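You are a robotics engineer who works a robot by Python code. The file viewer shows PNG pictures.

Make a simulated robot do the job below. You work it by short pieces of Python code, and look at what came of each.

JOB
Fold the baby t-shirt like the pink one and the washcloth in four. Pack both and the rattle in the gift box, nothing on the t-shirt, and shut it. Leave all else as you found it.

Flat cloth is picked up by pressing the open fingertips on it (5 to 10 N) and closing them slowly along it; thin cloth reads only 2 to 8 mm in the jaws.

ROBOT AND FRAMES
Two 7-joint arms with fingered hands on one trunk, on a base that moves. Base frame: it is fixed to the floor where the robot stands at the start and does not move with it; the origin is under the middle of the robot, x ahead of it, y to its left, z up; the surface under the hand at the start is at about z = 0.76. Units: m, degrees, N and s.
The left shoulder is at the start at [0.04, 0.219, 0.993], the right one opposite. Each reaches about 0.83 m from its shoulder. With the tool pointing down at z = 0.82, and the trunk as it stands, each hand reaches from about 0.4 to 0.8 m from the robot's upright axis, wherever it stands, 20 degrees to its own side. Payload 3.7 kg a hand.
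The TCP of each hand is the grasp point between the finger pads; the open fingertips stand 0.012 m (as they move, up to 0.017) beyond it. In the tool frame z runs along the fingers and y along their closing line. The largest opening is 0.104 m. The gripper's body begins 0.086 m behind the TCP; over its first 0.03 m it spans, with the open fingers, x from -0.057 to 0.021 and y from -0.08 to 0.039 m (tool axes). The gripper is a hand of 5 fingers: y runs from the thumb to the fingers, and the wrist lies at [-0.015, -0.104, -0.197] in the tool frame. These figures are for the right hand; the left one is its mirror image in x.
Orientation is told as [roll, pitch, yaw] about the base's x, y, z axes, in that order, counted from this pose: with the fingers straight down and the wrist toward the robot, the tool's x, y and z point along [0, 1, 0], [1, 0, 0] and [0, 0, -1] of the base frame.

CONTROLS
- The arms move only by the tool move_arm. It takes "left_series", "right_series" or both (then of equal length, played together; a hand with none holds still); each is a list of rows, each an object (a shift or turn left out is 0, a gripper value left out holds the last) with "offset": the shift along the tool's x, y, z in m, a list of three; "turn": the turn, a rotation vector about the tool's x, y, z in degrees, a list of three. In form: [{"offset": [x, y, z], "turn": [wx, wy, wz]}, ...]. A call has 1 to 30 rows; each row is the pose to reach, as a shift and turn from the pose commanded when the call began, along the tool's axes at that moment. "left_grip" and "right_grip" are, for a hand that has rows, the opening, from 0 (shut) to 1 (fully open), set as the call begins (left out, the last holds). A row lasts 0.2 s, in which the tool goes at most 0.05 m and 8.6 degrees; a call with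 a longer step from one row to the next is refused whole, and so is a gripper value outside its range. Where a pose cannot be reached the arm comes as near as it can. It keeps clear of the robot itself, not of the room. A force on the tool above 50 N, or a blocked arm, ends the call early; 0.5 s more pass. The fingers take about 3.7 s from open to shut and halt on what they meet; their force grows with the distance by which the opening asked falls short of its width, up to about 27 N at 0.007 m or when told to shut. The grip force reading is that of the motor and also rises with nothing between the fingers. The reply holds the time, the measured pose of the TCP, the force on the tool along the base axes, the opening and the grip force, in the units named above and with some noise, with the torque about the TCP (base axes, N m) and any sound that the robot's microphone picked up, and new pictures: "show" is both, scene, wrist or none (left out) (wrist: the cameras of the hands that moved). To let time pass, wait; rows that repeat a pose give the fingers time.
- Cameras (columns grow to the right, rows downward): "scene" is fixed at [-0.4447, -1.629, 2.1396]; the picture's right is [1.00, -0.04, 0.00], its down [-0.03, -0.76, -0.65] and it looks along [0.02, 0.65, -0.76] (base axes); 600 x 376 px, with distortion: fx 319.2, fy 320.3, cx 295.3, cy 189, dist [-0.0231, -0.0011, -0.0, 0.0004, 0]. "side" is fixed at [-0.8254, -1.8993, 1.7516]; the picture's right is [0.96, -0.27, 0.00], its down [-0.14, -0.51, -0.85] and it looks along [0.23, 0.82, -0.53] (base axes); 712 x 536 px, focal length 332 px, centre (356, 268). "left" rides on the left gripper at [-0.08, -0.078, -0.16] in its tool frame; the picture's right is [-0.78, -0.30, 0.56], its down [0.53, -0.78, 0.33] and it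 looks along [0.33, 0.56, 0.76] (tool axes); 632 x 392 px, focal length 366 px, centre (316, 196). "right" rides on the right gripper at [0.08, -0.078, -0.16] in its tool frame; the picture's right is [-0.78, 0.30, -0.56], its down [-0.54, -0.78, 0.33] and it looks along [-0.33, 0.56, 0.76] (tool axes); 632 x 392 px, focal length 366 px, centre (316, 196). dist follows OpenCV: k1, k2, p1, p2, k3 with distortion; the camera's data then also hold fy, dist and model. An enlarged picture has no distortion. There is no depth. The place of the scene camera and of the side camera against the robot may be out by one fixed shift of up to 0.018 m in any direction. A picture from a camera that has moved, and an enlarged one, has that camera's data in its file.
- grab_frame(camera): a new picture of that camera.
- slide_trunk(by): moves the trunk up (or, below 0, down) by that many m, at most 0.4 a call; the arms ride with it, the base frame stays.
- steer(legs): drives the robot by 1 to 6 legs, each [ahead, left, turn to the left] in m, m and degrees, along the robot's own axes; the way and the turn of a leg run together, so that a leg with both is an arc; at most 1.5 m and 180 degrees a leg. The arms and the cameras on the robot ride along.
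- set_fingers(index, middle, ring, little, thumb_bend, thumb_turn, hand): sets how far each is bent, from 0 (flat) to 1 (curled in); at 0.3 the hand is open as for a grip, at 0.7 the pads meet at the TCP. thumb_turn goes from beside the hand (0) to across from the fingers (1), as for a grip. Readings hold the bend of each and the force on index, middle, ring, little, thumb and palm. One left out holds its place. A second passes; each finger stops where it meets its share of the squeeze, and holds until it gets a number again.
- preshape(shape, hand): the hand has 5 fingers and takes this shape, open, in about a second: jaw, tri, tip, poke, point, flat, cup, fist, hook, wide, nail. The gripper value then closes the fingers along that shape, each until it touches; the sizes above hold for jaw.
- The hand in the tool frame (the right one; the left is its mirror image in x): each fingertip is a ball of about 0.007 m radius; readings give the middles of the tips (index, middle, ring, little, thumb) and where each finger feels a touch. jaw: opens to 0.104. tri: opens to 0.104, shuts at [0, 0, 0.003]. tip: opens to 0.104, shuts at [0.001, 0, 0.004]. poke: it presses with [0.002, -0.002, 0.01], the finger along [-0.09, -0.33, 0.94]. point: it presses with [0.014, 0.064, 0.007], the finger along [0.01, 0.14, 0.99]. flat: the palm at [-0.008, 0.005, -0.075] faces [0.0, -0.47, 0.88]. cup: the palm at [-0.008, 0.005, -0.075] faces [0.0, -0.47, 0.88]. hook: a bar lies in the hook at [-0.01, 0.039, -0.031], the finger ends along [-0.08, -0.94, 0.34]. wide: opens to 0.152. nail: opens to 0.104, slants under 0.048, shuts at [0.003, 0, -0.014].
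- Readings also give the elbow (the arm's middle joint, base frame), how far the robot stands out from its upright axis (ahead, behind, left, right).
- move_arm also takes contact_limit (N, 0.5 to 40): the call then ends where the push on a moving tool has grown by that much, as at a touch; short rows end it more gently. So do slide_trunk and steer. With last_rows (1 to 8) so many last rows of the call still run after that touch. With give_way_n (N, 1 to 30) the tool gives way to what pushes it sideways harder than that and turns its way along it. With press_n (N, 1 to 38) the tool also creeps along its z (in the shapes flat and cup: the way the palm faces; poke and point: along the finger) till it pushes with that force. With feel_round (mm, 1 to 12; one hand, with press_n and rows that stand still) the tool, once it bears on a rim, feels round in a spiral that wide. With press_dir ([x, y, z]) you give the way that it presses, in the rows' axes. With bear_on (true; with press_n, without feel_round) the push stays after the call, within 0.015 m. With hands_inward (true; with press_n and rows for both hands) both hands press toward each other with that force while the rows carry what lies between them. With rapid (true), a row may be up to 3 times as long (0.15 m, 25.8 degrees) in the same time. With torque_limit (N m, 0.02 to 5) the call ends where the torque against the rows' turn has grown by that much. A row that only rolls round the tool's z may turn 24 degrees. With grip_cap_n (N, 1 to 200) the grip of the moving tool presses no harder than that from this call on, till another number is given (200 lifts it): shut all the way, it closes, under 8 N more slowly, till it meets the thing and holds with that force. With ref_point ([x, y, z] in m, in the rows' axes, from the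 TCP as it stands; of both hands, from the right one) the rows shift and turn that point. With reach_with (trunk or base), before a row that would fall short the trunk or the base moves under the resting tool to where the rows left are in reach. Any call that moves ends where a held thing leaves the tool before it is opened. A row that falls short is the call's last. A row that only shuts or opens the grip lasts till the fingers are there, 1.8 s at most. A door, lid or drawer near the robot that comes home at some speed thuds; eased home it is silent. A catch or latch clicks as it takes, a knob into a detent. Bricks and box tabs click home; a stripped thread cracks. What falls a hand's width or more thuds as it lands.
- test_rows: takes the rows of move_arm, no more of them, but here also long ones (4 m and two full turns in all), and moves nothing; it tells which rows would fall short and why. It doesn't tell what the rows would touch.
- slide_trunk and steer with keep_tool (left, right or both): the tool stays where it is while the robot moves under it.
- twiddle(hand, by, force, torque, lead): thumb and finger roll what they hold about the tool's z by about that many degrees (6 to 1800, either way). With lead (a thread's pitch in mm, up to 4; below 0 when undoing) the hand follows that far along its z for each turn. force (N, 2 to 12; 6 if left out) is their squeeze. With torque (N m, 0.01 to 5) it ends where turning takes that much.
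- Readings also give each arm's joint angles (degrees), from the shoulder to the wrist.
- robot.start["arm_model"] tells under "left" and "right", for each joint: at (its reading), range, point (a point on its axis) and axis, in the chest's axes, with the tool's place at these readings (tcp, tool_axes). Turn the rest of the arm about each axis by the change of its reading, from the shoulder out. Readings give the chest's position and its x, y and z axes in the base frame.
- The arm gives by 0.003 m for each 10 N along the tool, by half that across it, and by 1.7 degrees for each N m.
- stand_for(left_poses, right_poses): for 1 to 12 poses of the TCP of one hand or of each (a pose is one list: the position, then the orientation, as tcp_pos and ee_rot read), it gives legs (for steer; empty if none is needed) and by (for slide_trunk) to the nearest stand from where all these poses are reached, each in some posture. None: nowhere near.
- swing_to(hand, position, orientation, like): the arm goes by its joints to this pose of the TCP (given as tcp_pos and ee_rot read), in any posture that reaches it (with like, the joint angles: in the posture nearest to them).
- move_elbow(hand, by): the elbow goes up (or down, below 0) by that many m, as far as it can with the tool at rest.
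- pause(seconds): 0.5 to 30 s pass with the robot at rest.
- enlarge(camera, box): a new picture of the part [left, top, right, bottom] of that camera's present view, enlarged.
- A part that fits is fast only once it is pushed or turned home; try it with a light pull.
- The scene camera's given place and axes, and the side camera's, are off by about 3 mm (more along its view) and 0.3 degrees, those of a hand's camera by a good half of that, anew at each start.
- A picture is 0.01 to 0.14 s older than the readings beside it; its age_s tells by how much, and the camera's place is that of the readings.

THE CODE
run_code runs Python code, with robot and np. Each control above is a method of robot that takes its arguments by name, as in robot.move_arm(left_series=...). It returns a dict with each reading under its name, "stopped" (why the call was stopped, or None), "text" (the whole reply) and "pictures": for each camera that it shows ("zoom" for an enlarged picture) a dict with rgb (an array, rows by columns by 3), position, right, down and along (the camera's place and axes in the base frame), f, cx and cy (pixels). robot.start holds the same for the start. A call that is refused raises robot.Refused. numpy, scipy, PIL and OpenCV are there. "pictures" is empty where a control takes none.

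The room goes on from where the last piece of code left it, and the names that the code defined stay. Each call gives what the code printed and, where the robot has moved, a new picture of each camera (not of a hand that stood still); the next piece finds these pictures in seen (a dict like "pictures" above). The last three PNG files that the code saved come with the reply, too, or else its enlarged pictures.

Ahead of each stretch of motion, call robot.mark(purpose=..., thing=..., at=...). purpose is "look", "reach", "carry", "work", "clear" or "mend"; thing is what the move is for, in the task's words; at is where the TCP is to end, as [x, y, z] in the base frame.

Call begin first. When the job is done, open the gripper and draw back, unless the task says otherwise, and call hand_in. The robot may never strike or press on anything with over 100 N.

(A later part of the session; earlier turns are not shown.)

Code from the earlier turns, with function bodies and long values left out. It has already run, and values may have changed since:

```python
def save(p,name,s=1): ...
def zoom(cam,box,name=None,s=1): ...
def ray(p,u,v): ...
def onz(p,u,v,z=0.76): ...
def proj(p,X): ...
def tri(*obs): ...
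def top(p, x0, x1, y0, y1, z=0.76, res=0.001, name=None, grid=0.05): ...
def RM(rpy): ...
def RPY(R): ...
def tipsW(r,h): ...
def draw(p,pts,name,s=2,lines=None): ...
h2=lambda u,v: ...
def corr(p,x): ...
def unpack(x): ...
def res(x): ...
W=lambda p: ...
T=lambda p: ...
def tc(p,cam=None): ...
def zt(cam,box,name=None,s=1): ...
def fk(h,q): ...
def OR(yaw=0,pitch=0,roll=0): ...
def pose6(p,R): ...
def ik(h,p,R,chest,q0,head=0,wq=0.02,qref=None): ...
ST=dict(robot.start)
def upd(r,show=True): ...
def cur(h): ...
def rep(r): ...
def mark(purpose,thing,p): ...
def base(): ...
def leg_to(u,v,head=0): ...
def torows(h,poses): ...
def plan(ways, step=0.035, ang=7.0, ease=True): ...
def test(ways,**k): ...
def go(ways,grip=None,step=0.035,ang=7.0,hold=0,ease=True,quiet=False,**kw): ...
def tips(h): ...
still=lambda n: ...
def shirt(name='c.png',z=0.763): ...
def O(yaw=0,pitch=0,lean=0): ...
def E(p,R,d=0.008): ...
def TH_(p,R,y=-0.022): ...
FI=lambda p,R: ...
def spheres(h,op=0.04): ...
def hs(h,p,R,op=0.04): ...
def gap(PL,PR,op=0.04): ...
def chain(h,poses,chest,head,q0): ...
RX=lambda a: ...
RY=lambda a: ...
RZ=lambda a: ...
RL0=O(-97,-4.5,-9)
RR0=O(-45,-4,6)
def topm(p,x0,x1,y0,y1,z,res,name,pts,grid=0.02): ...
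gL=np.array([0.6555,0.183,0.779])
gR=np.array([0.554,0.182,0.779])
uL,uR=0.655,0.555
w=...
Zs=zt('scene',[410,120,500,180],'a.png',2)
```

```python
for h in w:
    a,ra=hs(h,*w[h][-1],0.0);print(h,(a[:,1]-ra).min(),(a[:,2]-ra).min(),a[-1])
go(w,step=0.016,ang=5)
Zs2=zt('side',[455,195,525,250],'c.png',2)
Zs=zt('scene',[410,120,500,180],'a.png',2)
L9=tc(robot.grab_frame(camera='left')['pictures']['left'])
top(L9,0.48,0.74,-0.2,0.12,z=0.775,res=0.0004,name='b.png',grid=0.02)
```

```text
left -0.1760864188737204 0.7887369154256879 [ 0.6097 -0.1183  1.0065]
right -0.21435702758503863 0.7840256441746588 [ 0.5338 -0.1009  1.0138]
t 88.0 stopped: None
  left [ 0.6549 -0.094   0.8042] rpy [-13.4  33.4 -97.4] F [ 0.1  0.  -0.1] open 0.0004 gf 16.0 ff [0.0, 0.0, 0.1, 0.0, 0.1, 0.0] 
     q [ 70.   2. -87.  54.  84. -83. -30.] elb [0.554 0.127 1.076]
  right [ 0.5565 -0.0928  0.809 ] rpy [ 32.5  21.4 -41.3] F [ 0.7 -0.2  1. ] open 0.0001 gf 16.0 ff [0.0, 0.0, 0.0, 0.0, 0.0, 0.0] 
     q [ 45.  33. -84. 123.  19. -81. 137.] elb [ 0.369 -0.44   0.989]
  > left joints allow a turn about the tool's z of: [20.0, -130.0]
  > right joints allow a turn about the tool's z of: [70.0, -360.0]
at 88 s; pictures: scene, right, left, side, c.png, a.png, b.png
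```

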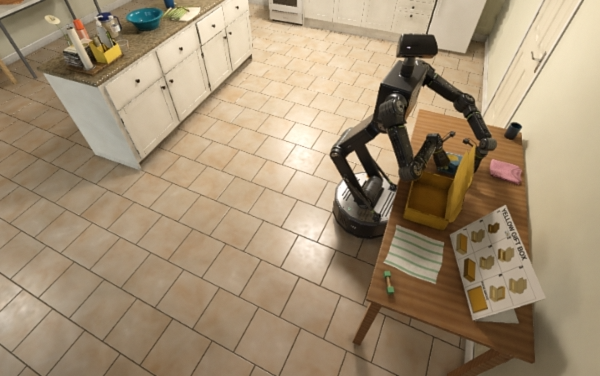

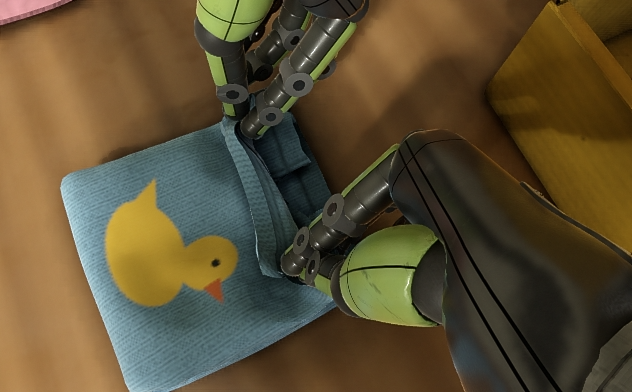

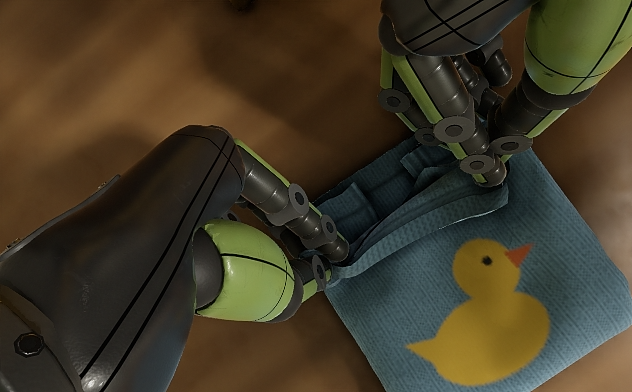

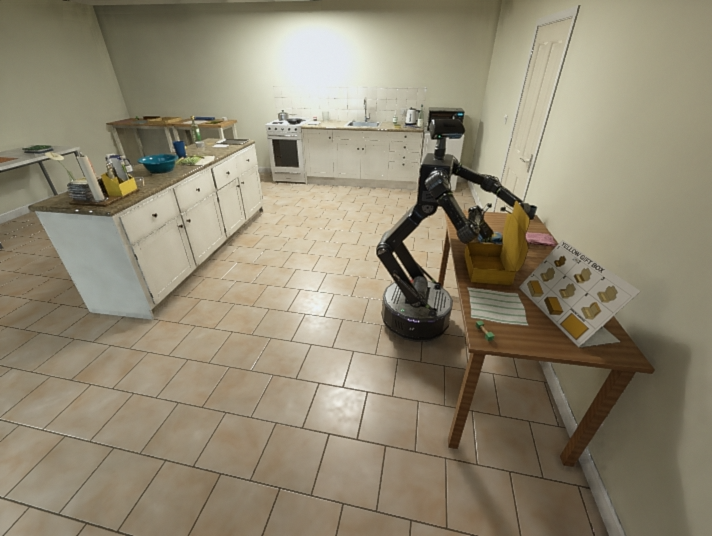

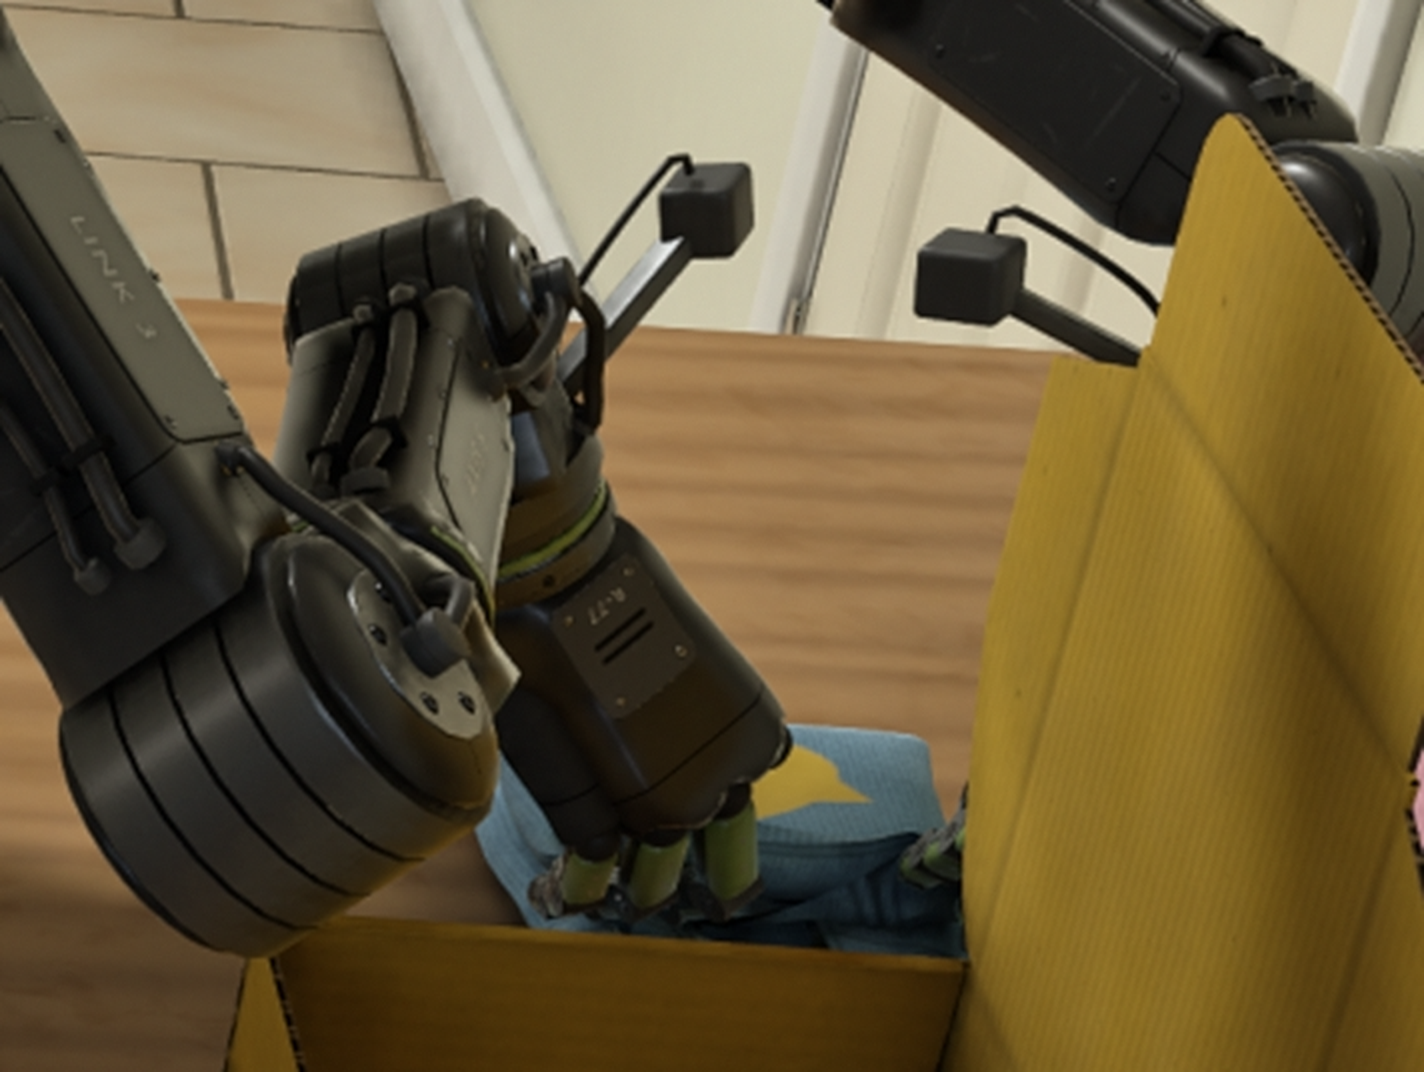

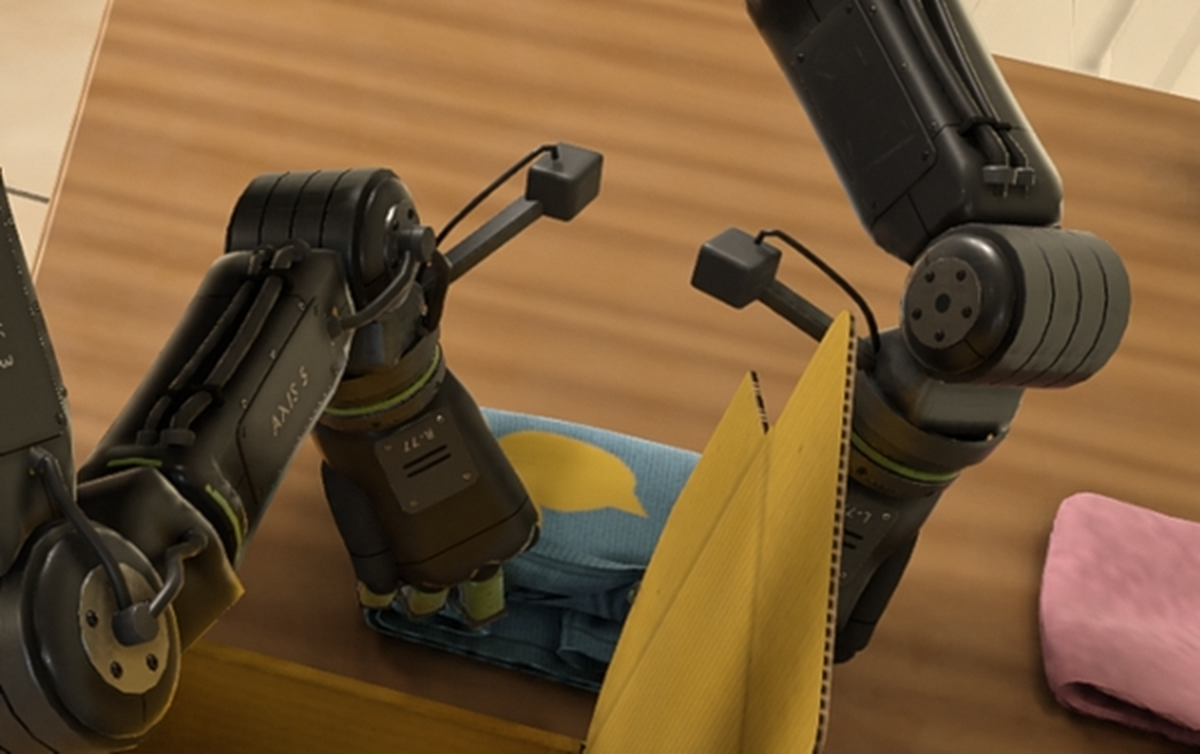

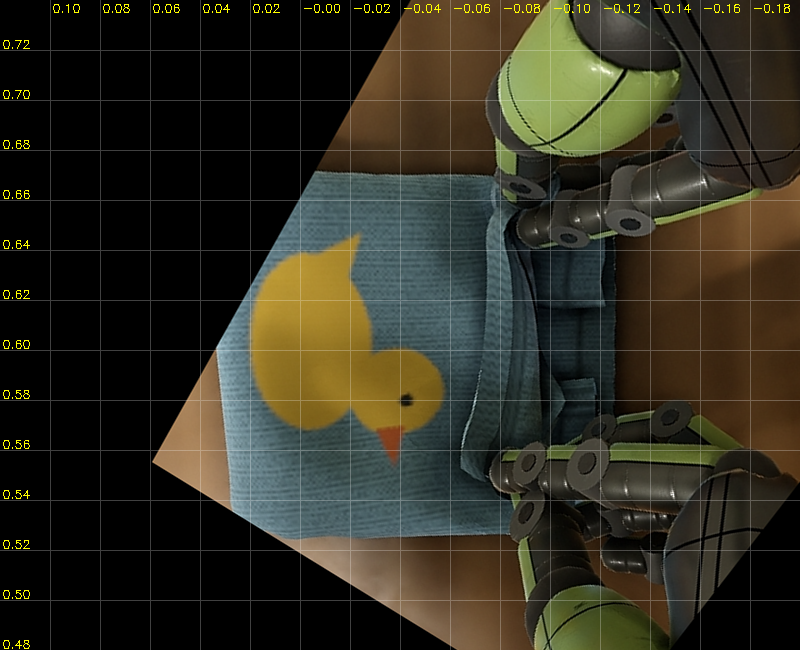

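```python
pl,Rl=cur('left');pr,Rr_=cur('right')
mark('clear','baby t-shirt',[0.655,-0.11,0.85])
go({'left':[(pl+[0,-0.002,0.004],Rl)],'right':[(pr+[0,-0.002,0.004],Rr_)]},grip=0.28,step=0.002,hold=1,quiet=True)
w={'left':[(pl+[0,-0.025,0.014],RX(34)@RL0),([0.655,-0.115,0.85],RX(18)@RL0)],'right':[(pr+[-0.002,-0.03,0.014],RX(33)@RR0),([0.52,-0.16,0.88],O(-25,5,14))]}
if test(w,step=0.018):
    go(w,step=0.018)
Zs2=zt('side',[455,195,525,250],'c.png',2)
Zs=zt('scene',[410,120,500,180],'a.png',2)
L9=tc(robot.grab_frame(camera='left')['pictures']['left'])
top(L9,0.48,0.74,-0.2,0.12,z=0.785,res=0.0004,name='b.png',grid=0.02)
```

```text
8 rows: ['every row is in reach']
t 91.2 stopped: None
  left [ 0.6542 -0.115   0.8495] rpy [-11.4  13.5 -96.9] F [-0.2  0.2  0.5] open 0.0308 gf 0.1 ff [0.0, 0.0, 0.1, 0.0, 0.0, 0.0] 
     q [ 69.  13. -79.  68.  91. -75. -33.] elb [0.561 0.184 1.074]
  right [ 0.5195 -0.1598  0.8803] rpy [ 14.    4.5 -23.8] F [0.1 0.8 0.1] open 0.0275 gf 0.0 ff [0.0, 0.0, 0.1, 0.1, 0.1, 0.1] 
     q [ 60.  39. -88. 139.  27. -97. 115.] elb [ 0.393 -0.472  1.056]
  > left joints allow a turn about the tool's z of: [40.0, -160.0]
  > right joints allow a turn about the tool's z of: [60.0, -80.0]
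at 91 s; pictures: scene, right, left, side, c.png, a.png, b.png
```

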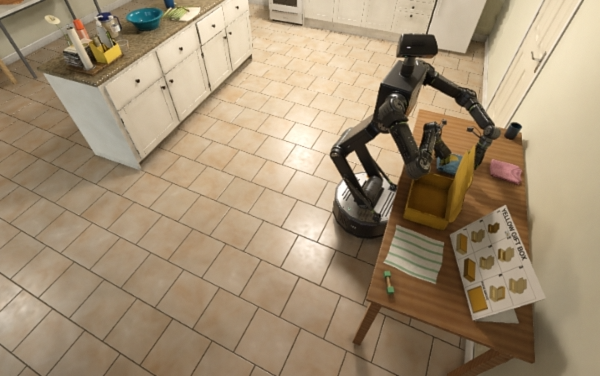

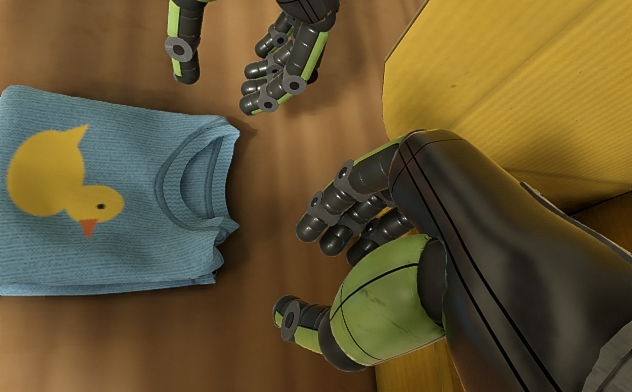

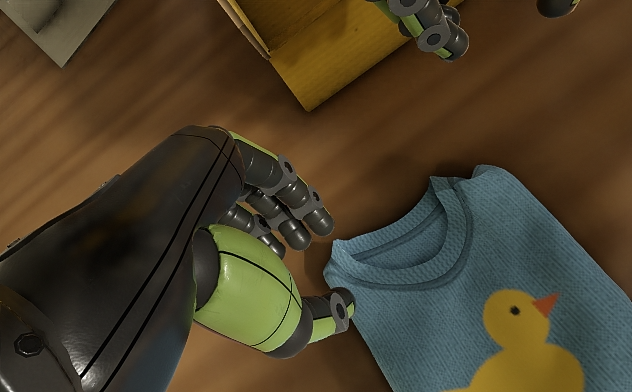

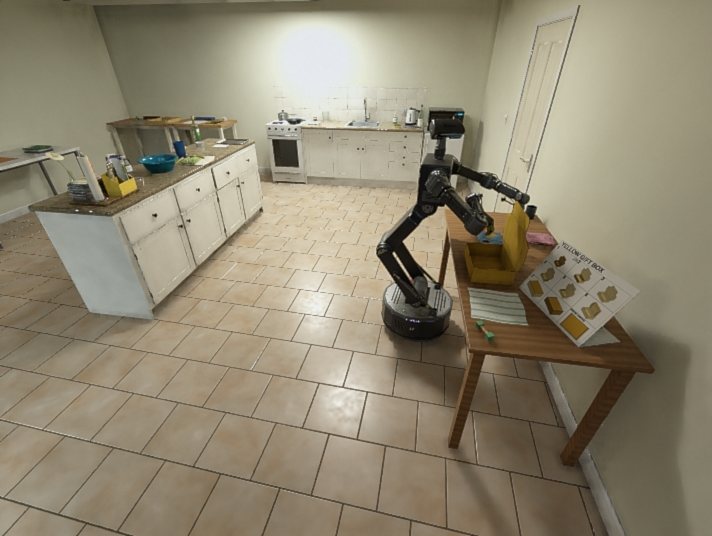

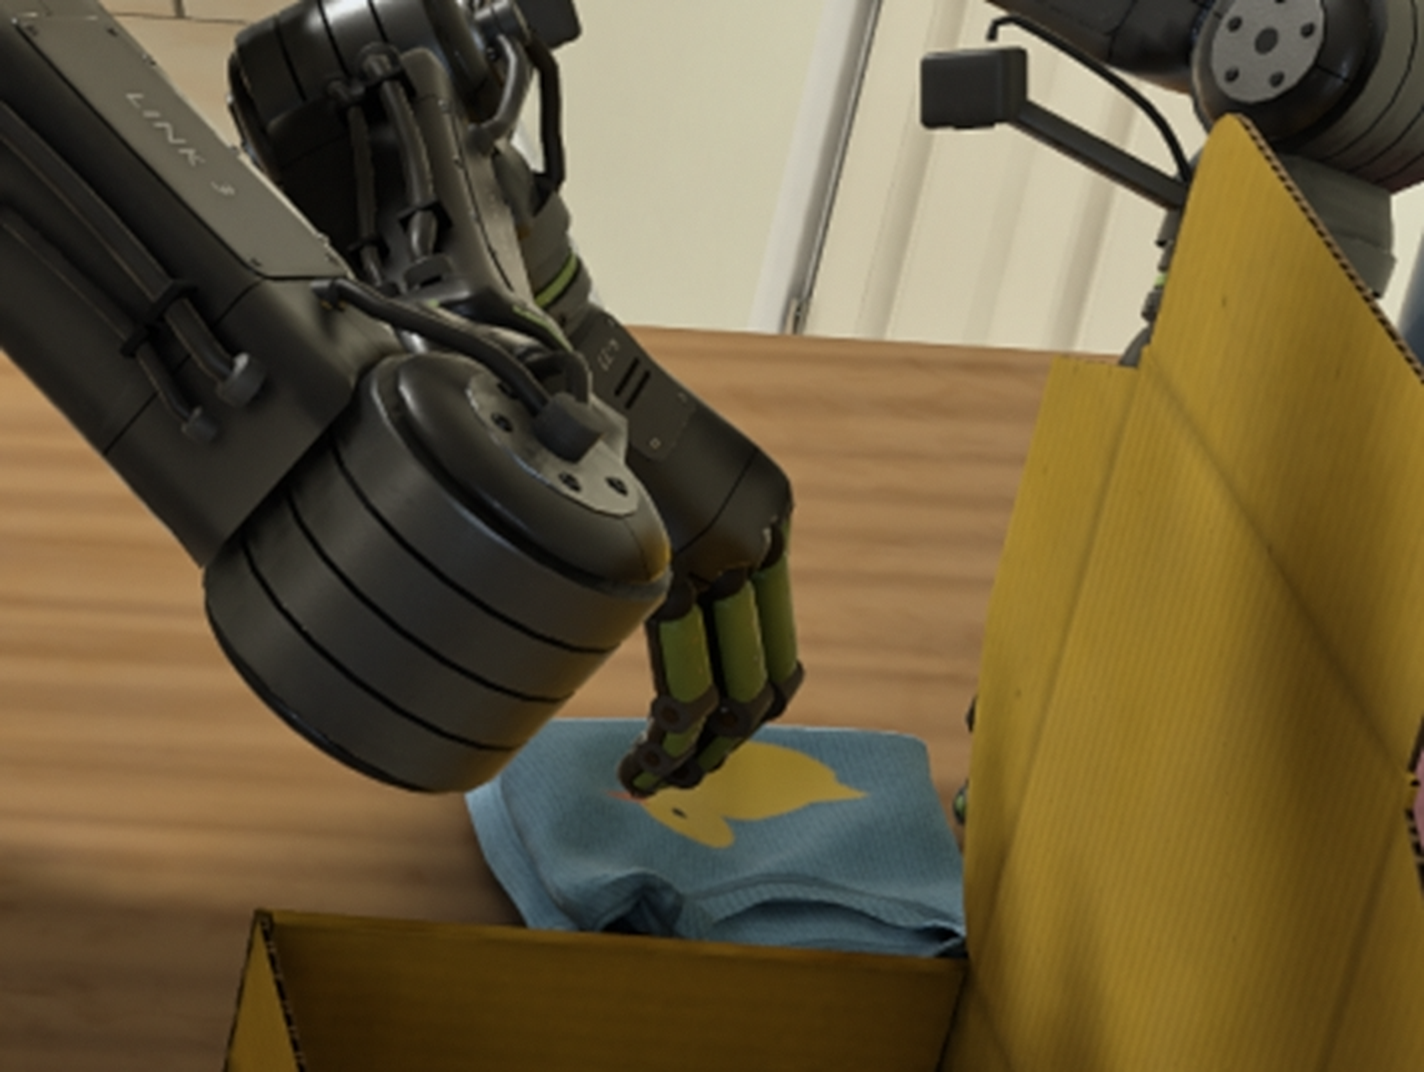

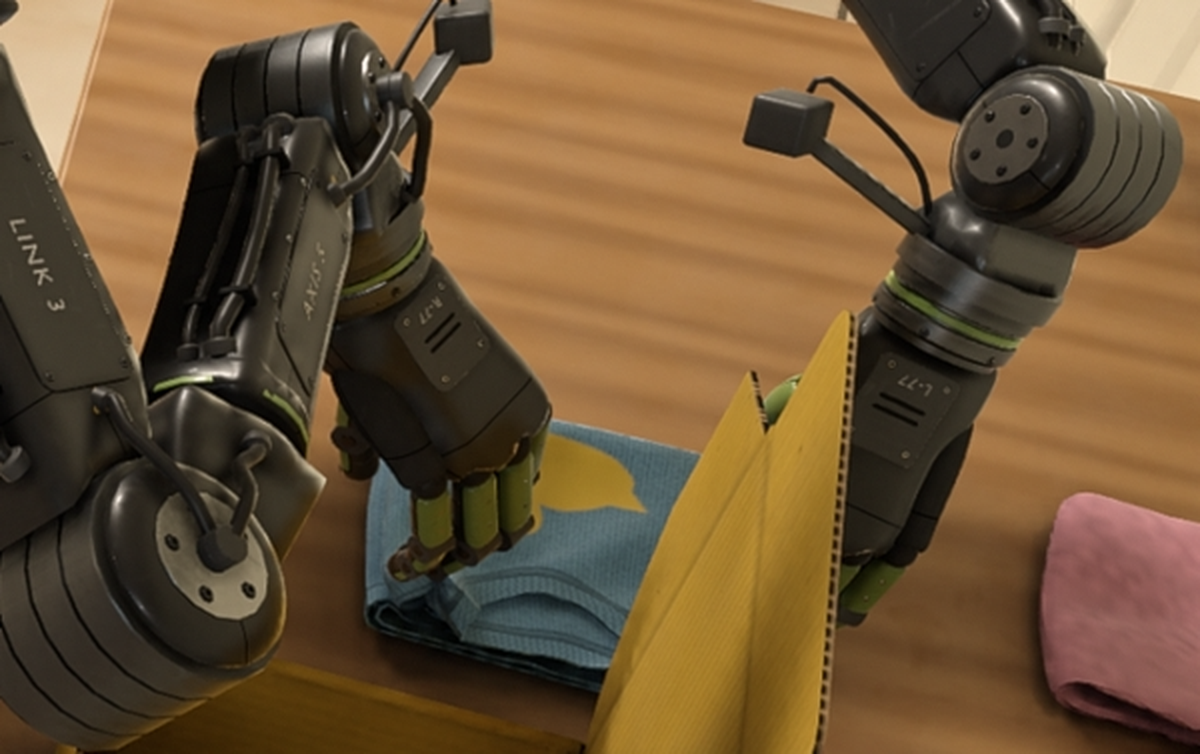

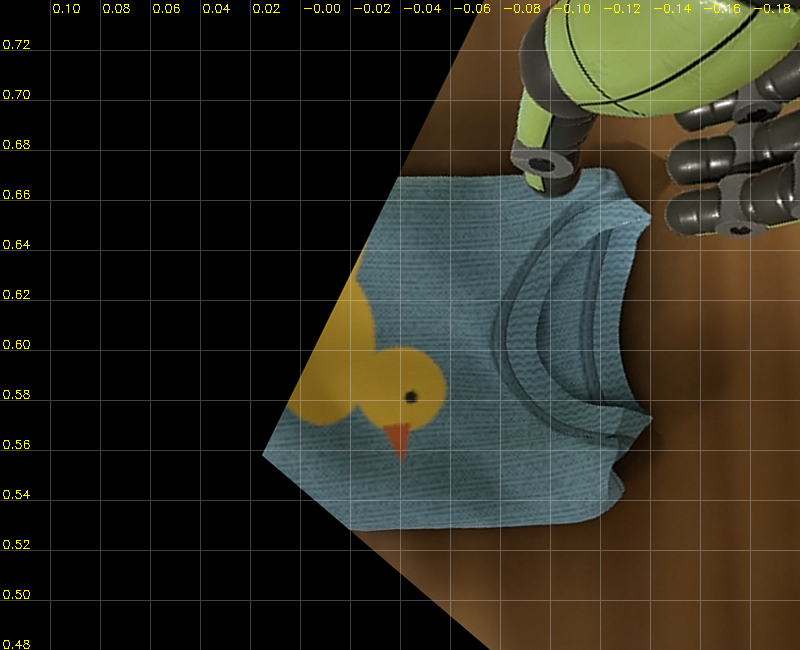

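```python
def lidgap(h,p,R,op=0.04):
    a,ra=hs(h,p,R,op);return round(float((0.617-a[:,0]-ra).min()),3),round(float((a[:,2]-ra).min()),3)
w={'left':[([0.63,-0.03,0.89],O(-65,8,-5)),([0.555,0.03,0.90],O(-23,5,-2))],'right':[([0.512,-0.2,0.888],O(-8,8,7)),([0.505,-0.225,0.89],O(6,9,2))]}
P=plan(w);print([float(gap(a,b)[0]) for a,b in zip(P['left'],P['right'])],lidgap('right',*w['right'][-1]),lidgap('left',*w['left'][-1]))
print(gap(([0.409,-0.63,0.774],O(-14,-2.3,-1)),([0.398,-0.812,0.774],O(12,-2.3,1))))
if test(w):
    mark('reach','washcloth',[0.405,-0.72,0.775])
    go(w,grip=0.33,quiet=True)
    upd(robot.steer(legs=[leg_to(0.04,-0.69,0)]));print(base())
Zw=zt('scene',[370,215,460,305]); top(Zw,0.3,0.75,-1.05,-0.5,z=0.762,res=0.0005,name='b.png')
```

```text
[0.069, 0.079, 0.093, 0.097, 0.101, 0.102, 0.103, 0.103, 0.101, 0.099, 0.094, 0.091] (0.045, 0.873) (-0.012, 0.885)
(np.float64(0.016), 21, 21)
12 rows: ['every row is in reach']
t 98.5 stopped: None
  left [ 0.3899 -0.5626  0.8978] rpy [ -2.1   4.7 -15.5] F [ 0.7  0.2 -0.2] open 0.0342 gf 0.1 ff [0.0, 0.0, 0.0, 0.0, 0.0, 0.0] 
     q [ 58.  50. -76. 139.  39. -85.  70.] elb [ 0.268 -0.224  1.071]
  right [ 0.3735 -0.8212  0.8887] rpy [ 2.1  9.3 13.4] F [ 0.5  0.1 -1.1] open 0.0324 gf 0.2 ff [0.0, 0.0, 0.0, 0.0, 0.0, 0.0] 
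     q [ 70.  56. -89. 139.  45. -77.  73.] elb [ 0.253 -1.149  1.118]
(array([ 0.0362, -0.6748,  1.1815]), -0.3999999999999986)
at 98 s; pictures: scene, right, left, side, b.png
```

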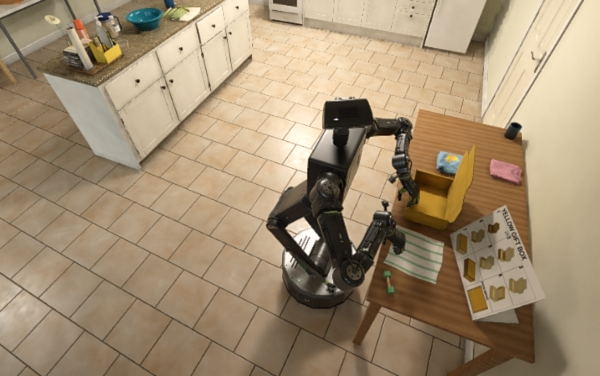

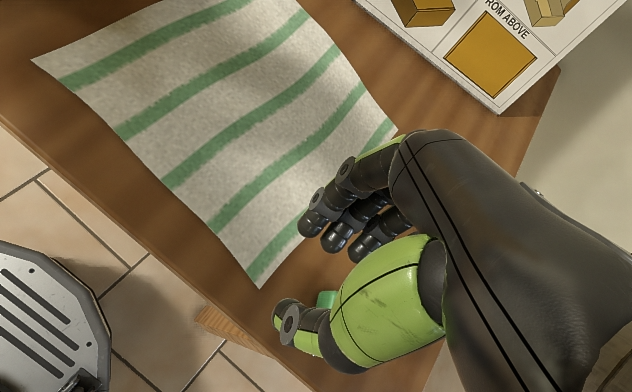

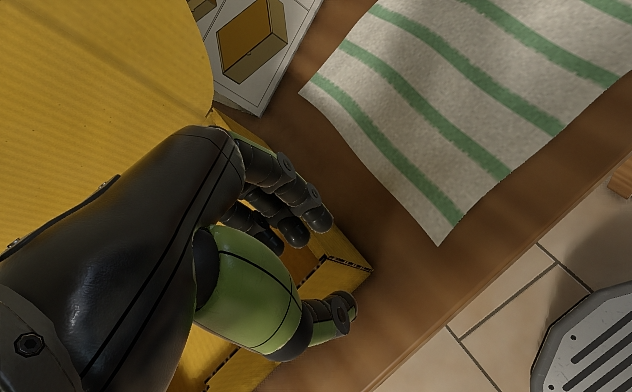

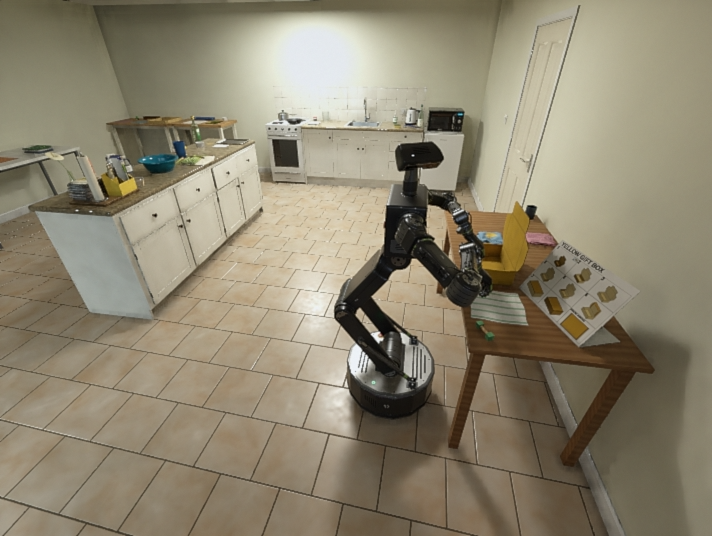

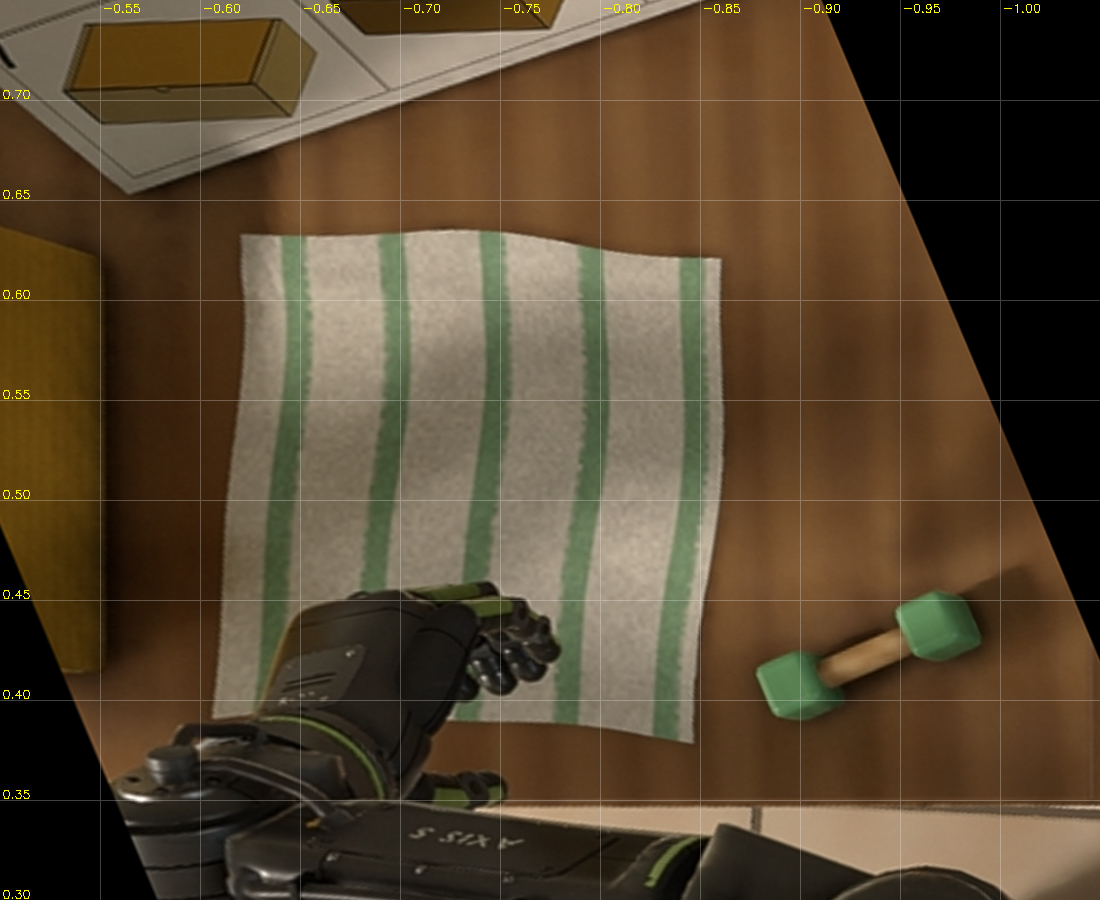

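```python
La=tc(seen['left']);Ra=tc(seen['right'])
print('NL',onz(La,438,247,.762),onz(Ra,31,60,.762),tri((La,438,247),(Ra,31,60)))
print('FL',onz(La,298,93,.762),'NR',onz(Ra,260,289,.762),'FR',onz(Ra,397,131,.762))
print('edge',onz(La,465,216,.762),onz(La,511,175,.762),onz(Ra,245,271,.762),onz(Ra,211,228,.762))
print('boxFR',onz(La,372,271,.847))
Zr1=zt('scene',[370,268,412,298],'a.png',2);Zr2=zt('side',[465,313,505,345],'b.png',2)
for yl,ll,yr,lr in[(-14,1,12,1),(-18,2,16,2),(-20,2,20,2)]:
    print(gap(([0.409,-0.630,0.774],O(yl,-2.3,-ll)),([0.399,-0.818,0.774],O(yr,-2.3,lr))))
```

```text
NL [ 0.393  -0.6047  0.762 ] [ 0.3899 -0.6045  0.762 ] (array([ 0.3912, -0.6048,  0.763 ]), [0.0015, 0.0015])
FL [ 0.6344 -0.6182  0.762 ] NR [ 0.3784 -0.8449  0.762 ] FR [ 0.6174 -0.8581  0.762 ]
edge [ 0.3961 -0.6376  0.762 ] [ 0.3945 -0.6844  0.762 ] [ 0.381  -0.8252  0.762 ] [ 0.3883 -0.7806  0.762 ]
boxFR [ 0.3868 -0.568   0.847 ]
(np.float64(0.022), 21, 21)
(np.float64(0.043), 21, 21)
(np.float64(0.054), 21, 21)
at 98 s; pictures: a.png, b.png
```

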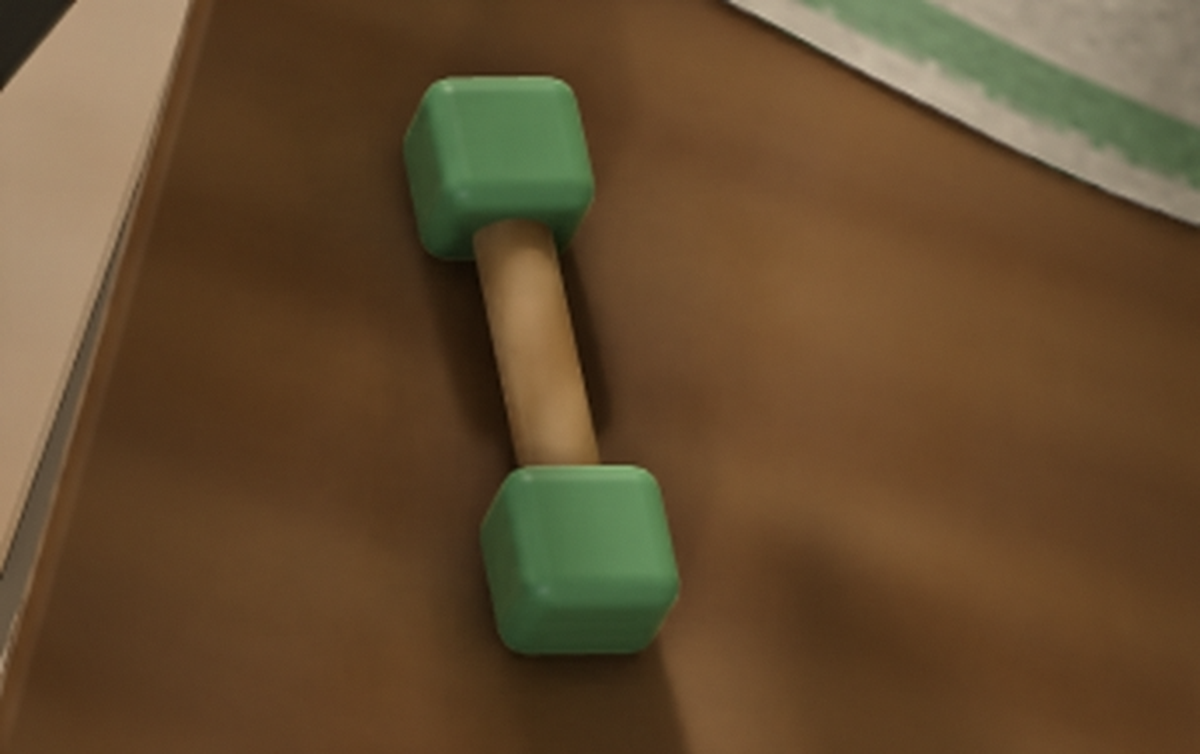

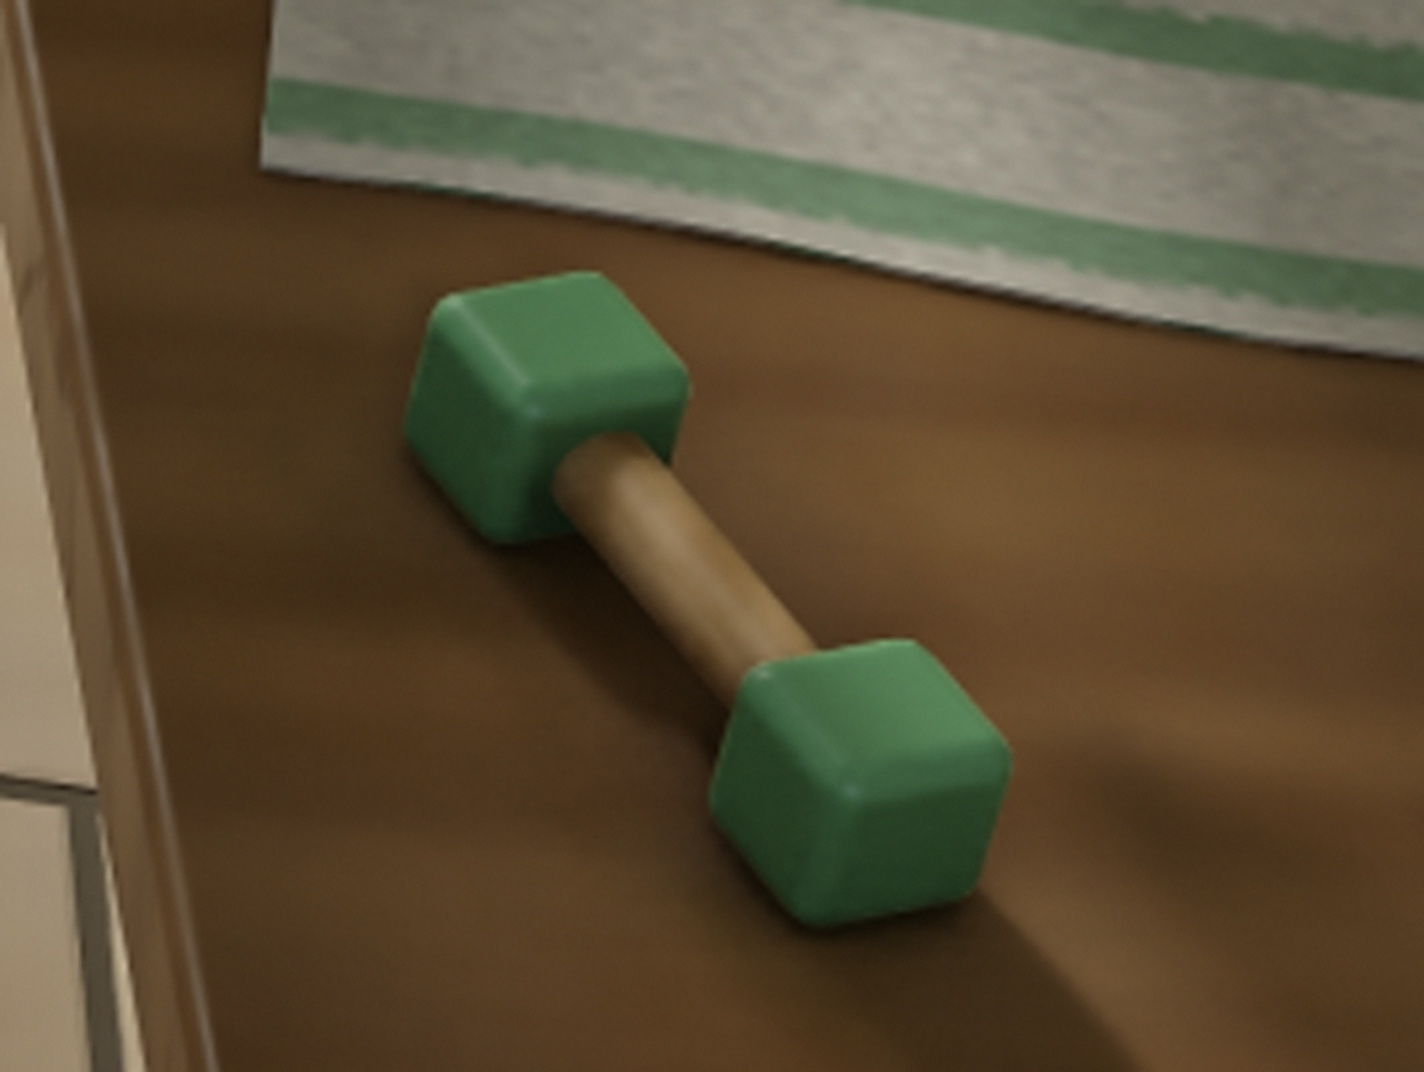

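```python
RA=tri((Zr1,*h2(515,135)),(Zr2,*h2(560,335)));RB=tri((Zr1,*h2(592,525)),(Zr2,*h2(877,712)));print(RA,RB,onz(Zr1,*h2(515,135),.789),onz(Zr1,*h2(592,525),.789))
RL0=O(-17,-1.8,-2);RR0=O(15,-1.8,2)
gL=np.array([0.411,-0.632,0.777]);gR=np.array([0.398,-0.818,0.777])
w={'left':[([0.402,-0.625,0.87],RL0),(gL+[0,0,0.03],RL0),(gL,RL0)],'right':[([0.39,-0.825,0.86],RR0),(gR+[0,0,0.03],RR0),(gR,RR0)]}
def pinch(hands,cap=14,n=7):
    upd(robot.move_arm(**{h+'_series':still(4) for h in hands},press_n=n),False)
    for h in hands: print(h,'press',cur(h)[0],ST[h+'_ft_force'],ST[h+'_finger forces'])
    upd(robot.move_arm(**{h+'_series':still(4) for h in hands},**{h+'_grip':0 for h in hands},press_n=n,grip_cap_n=cap))
    for h in hands: print(tips(h))
if test(w,step=[0.035,0.03,0.01]):
    go(w,step=[0.035,0.03,0.01],quiet=True)
    pinch(['left','right'])
    a=zoom('left',[220,150,480,392],'a.png',2);b=zoom('right',[160,150,420,392],'b.png',2)
```

```text
(array([ 0.4056, -0.9068,  0.7889]), [0.0014, 0.0014]) (array([ 0.4347, -0.9745,  0.788 ]), [0.0008, 0.0008]) [ 0.4069 -0.9075  0.789 ] [ 0.4353 -0.9754  0.789 ]
9 rows: ['every row is in reach']
left press [ 0.4104 -0.6314  0.7732] [0.7, 1.4, 8.4] [0.1, 0.0, 0.1, 0.0, 7.7, 0.0]
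right press [ 0.4019 -0.8179  0.7726] [-0.5, -0.7, 7.4] [0.1, 0.1, 0.1, 0.0, 7.2, 0.0]
t 105.8 stopped: None
  left [ 0.4112 -0.6326  0.7735] rpy [ -2.2  -1.7 -16.9] F [-1.4 -1.8  7.2] open 0.0 gf 13.9 ff [0.0, 0.0, 0.1, 0.0, 4.5, 0.0] 
     q [ 45.  36. -88. 120.  10. -73.  76.] elb [ 0.272 -0.288  0.995]
  right [ 0.4026 -0.8161  0.7721] rpy [ 2.  -2.1 15.1] F [-0.5  1.4  7. ] open 0.0002 gf 13.7 ff [0.0, 0.1, 0.0, 0.0, 1.4, 0.0] 
     q [ 51.  53. -96. 125.   9. -60.  79.] elb [ 0.228 -1.135  1.054]
  > left_mean force: [-0.94, -1.14, 6.78]
  > left_touch: [-, -, -, -, [-0.0011, -0.0126, 0.0127]]
  > right_mean force: [0.26, 1.0, 7.93]
  > right_touch: [-, -, -, -, [0.0038, -0.0171, 0.0108]]
  > left joints allow a turn about the tool's z of: [60.0, -60.0]
  > right joints allow a turn about the tool's z of: [100.0, -60.0]
[[ 0.4119 -0.6357  0.77  ]
 [ 0.4136 -0.6221  0.769 ]
 [ 0.4192 -0.6066  0.7724]
 [ 0.4258 -0.5923  0.7841]
 [ 0.4028 -0.6284  0.7696]]
[[ 0.3987 -0.8091  0.7689]
 [ 0.4039 -0.8264  0.7672]
 [ 0.4091 -0.8443  0.7707]
 [ 0.4136 -0.857   0.7824]
 [ 0.3883 -0.8186  0.7692]]
at 106 s; pictures: scene, right, left, side, a.png, b.png
```

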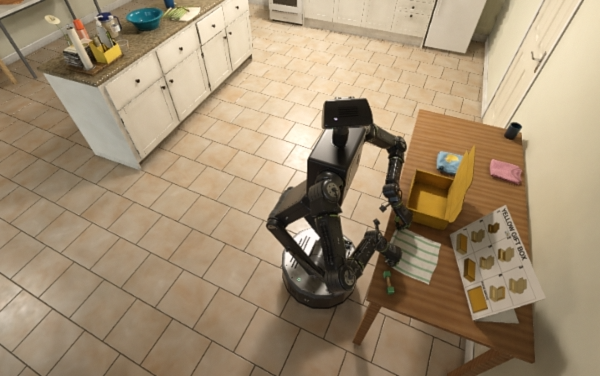

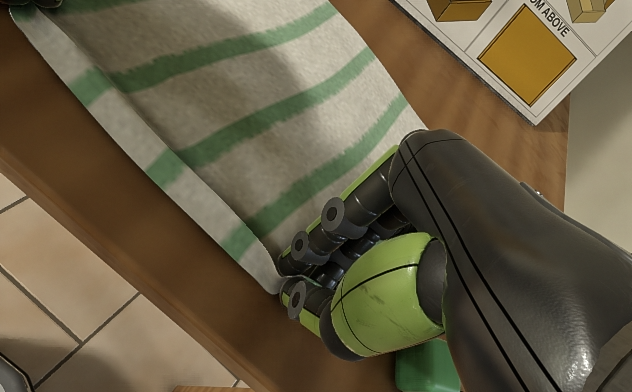

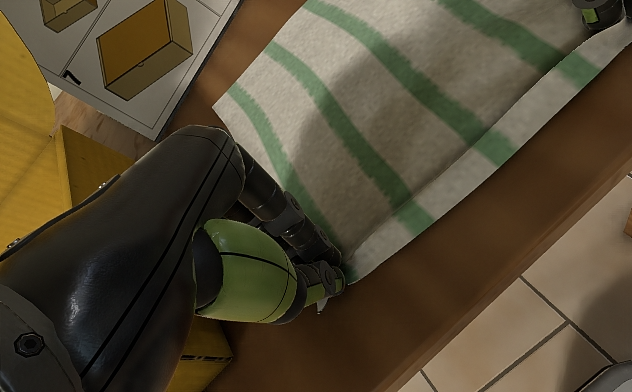

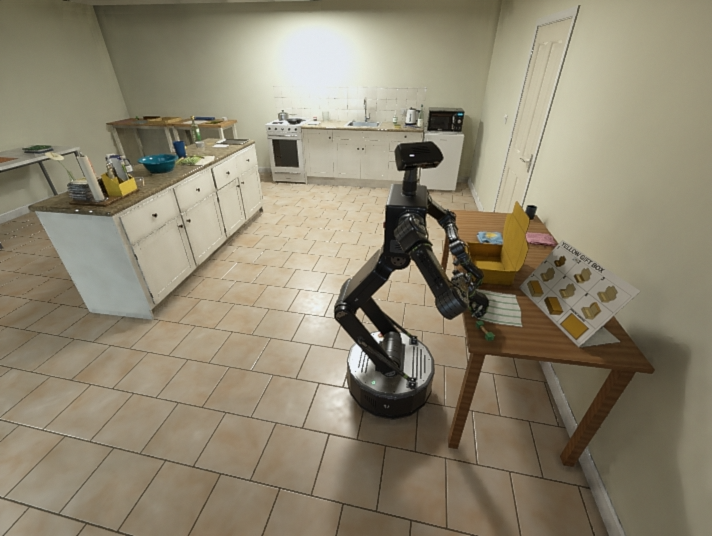

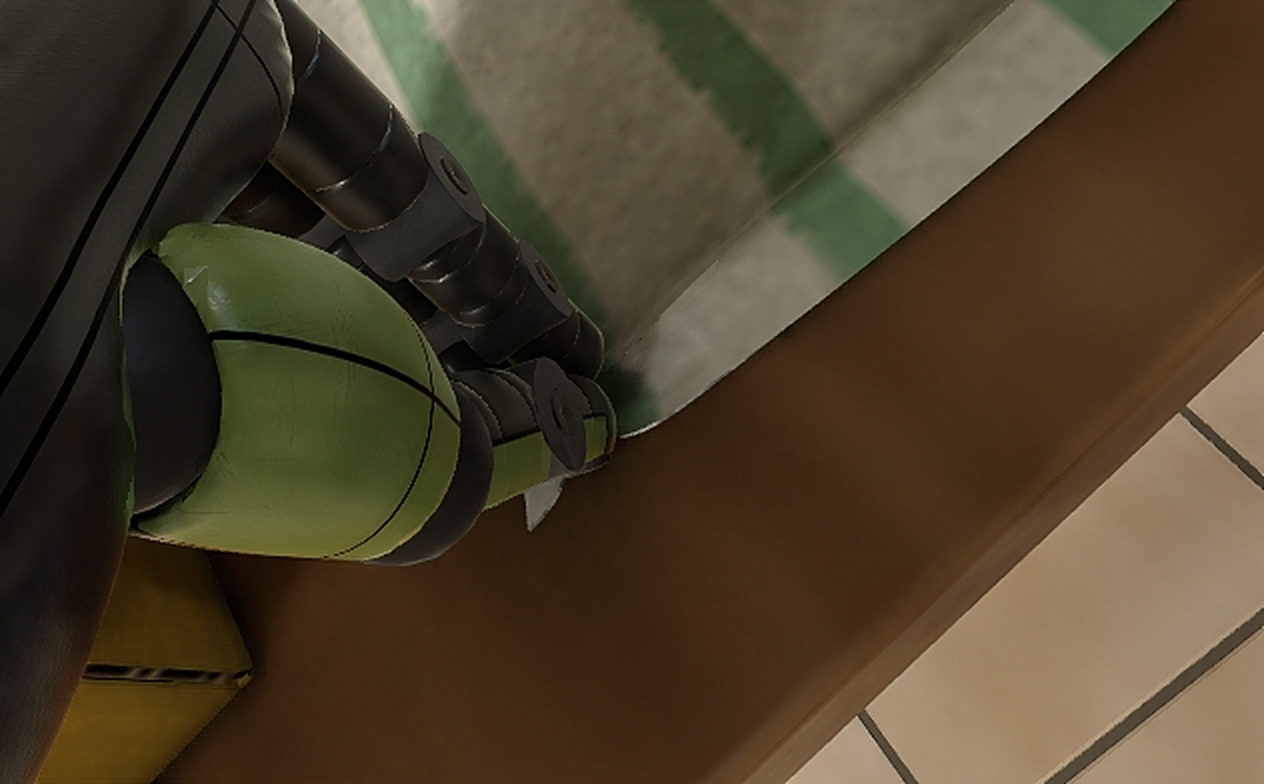

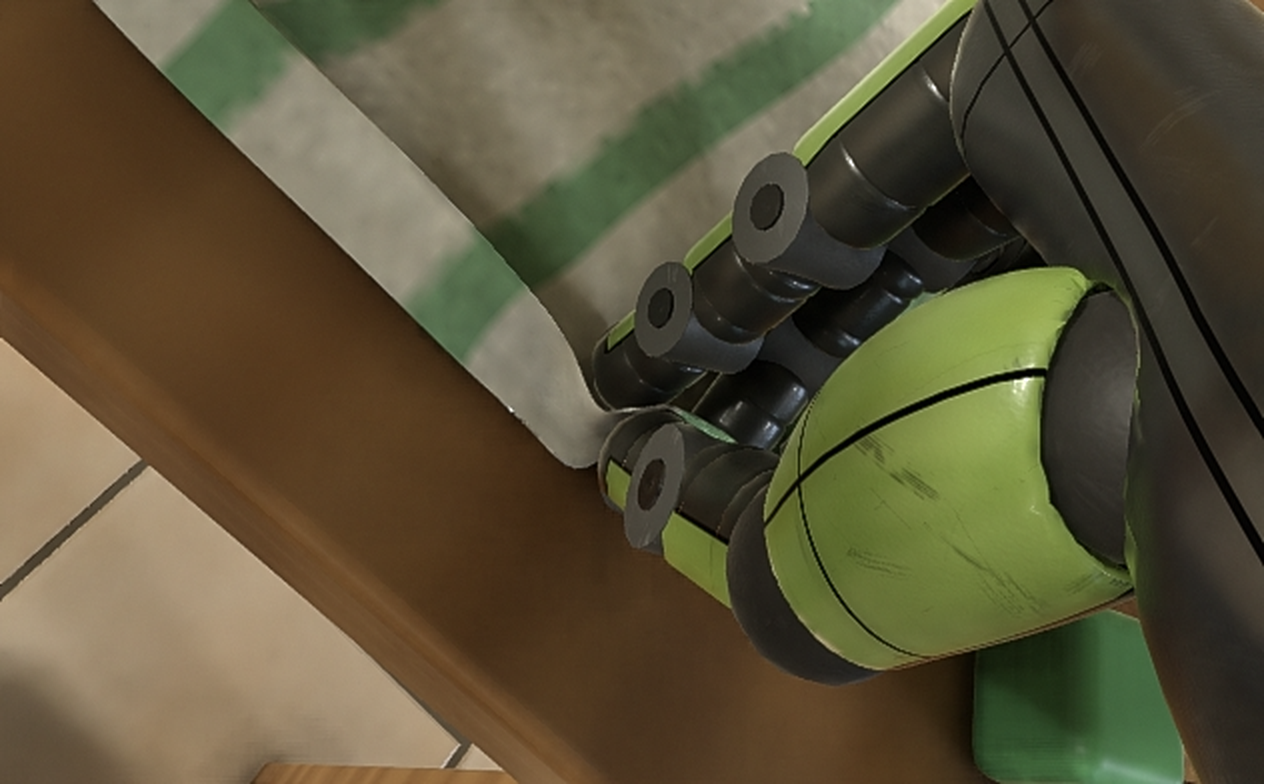

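```python
mark('work','washcloth',[0.48,-0.64,0.78])
w={'left':[([0.407,-0.633,0.80],RY(3)@RL0),([0.378,-0.634,0.868],RY(14)@RL0)],'right':[([0.398,-0.818,0.80],RY(3)@RR0),([0.371,-0.820,0.868],RY(14)@RR0)]}
if test(w,step=0.015,ang=5):
    go(w,step=0.015,ang=5)
Zw=zt('scene',[370,215,460,305]); top(Zw,0.3,0.75,-1.05,-0.5,z=0.762,res=0.0005,name='b.png')
Zw2=zt('side',[460,280,540,350],'c.png',2)
```

```text
8 rows: ['every row is in reach']
t 107.8 stopped: None
  left [ 0.3764 -0.6325  0.8645] rpy [ -6.1  11.3 -17.2] F [ 0.8 -1.  -0.1] open 0.0 gf 14.2 ff [0.0, 0.0, 0.0, 0.1, 0.0, 0.0] 
     q [ 56.  36. -78. 130.  40. -87.  73.] elb [ 0.305 -0.29   1.035]
  right [ 0.3693 -0.8206  0.8651] rpy [ 5.8 11.9 14.9] F [0.  1.3 0.3] open 0.0002 gf 13.4 ff [0.1, 0.0, 0.0, 0.0, 0.0, 0.0] 
     q [ 66.  57. -90. 136.  45. -71.  71.] elb [ 0.241 -1.152  1.109]
  > left joints allow a turn about the tool's z of: [240.0, -90.0]
  > right joints allow a turn about the tool's z of: [100.0, -230.0]
at 108 s; pictures: scene, right, left, side, b.png, c.png
```

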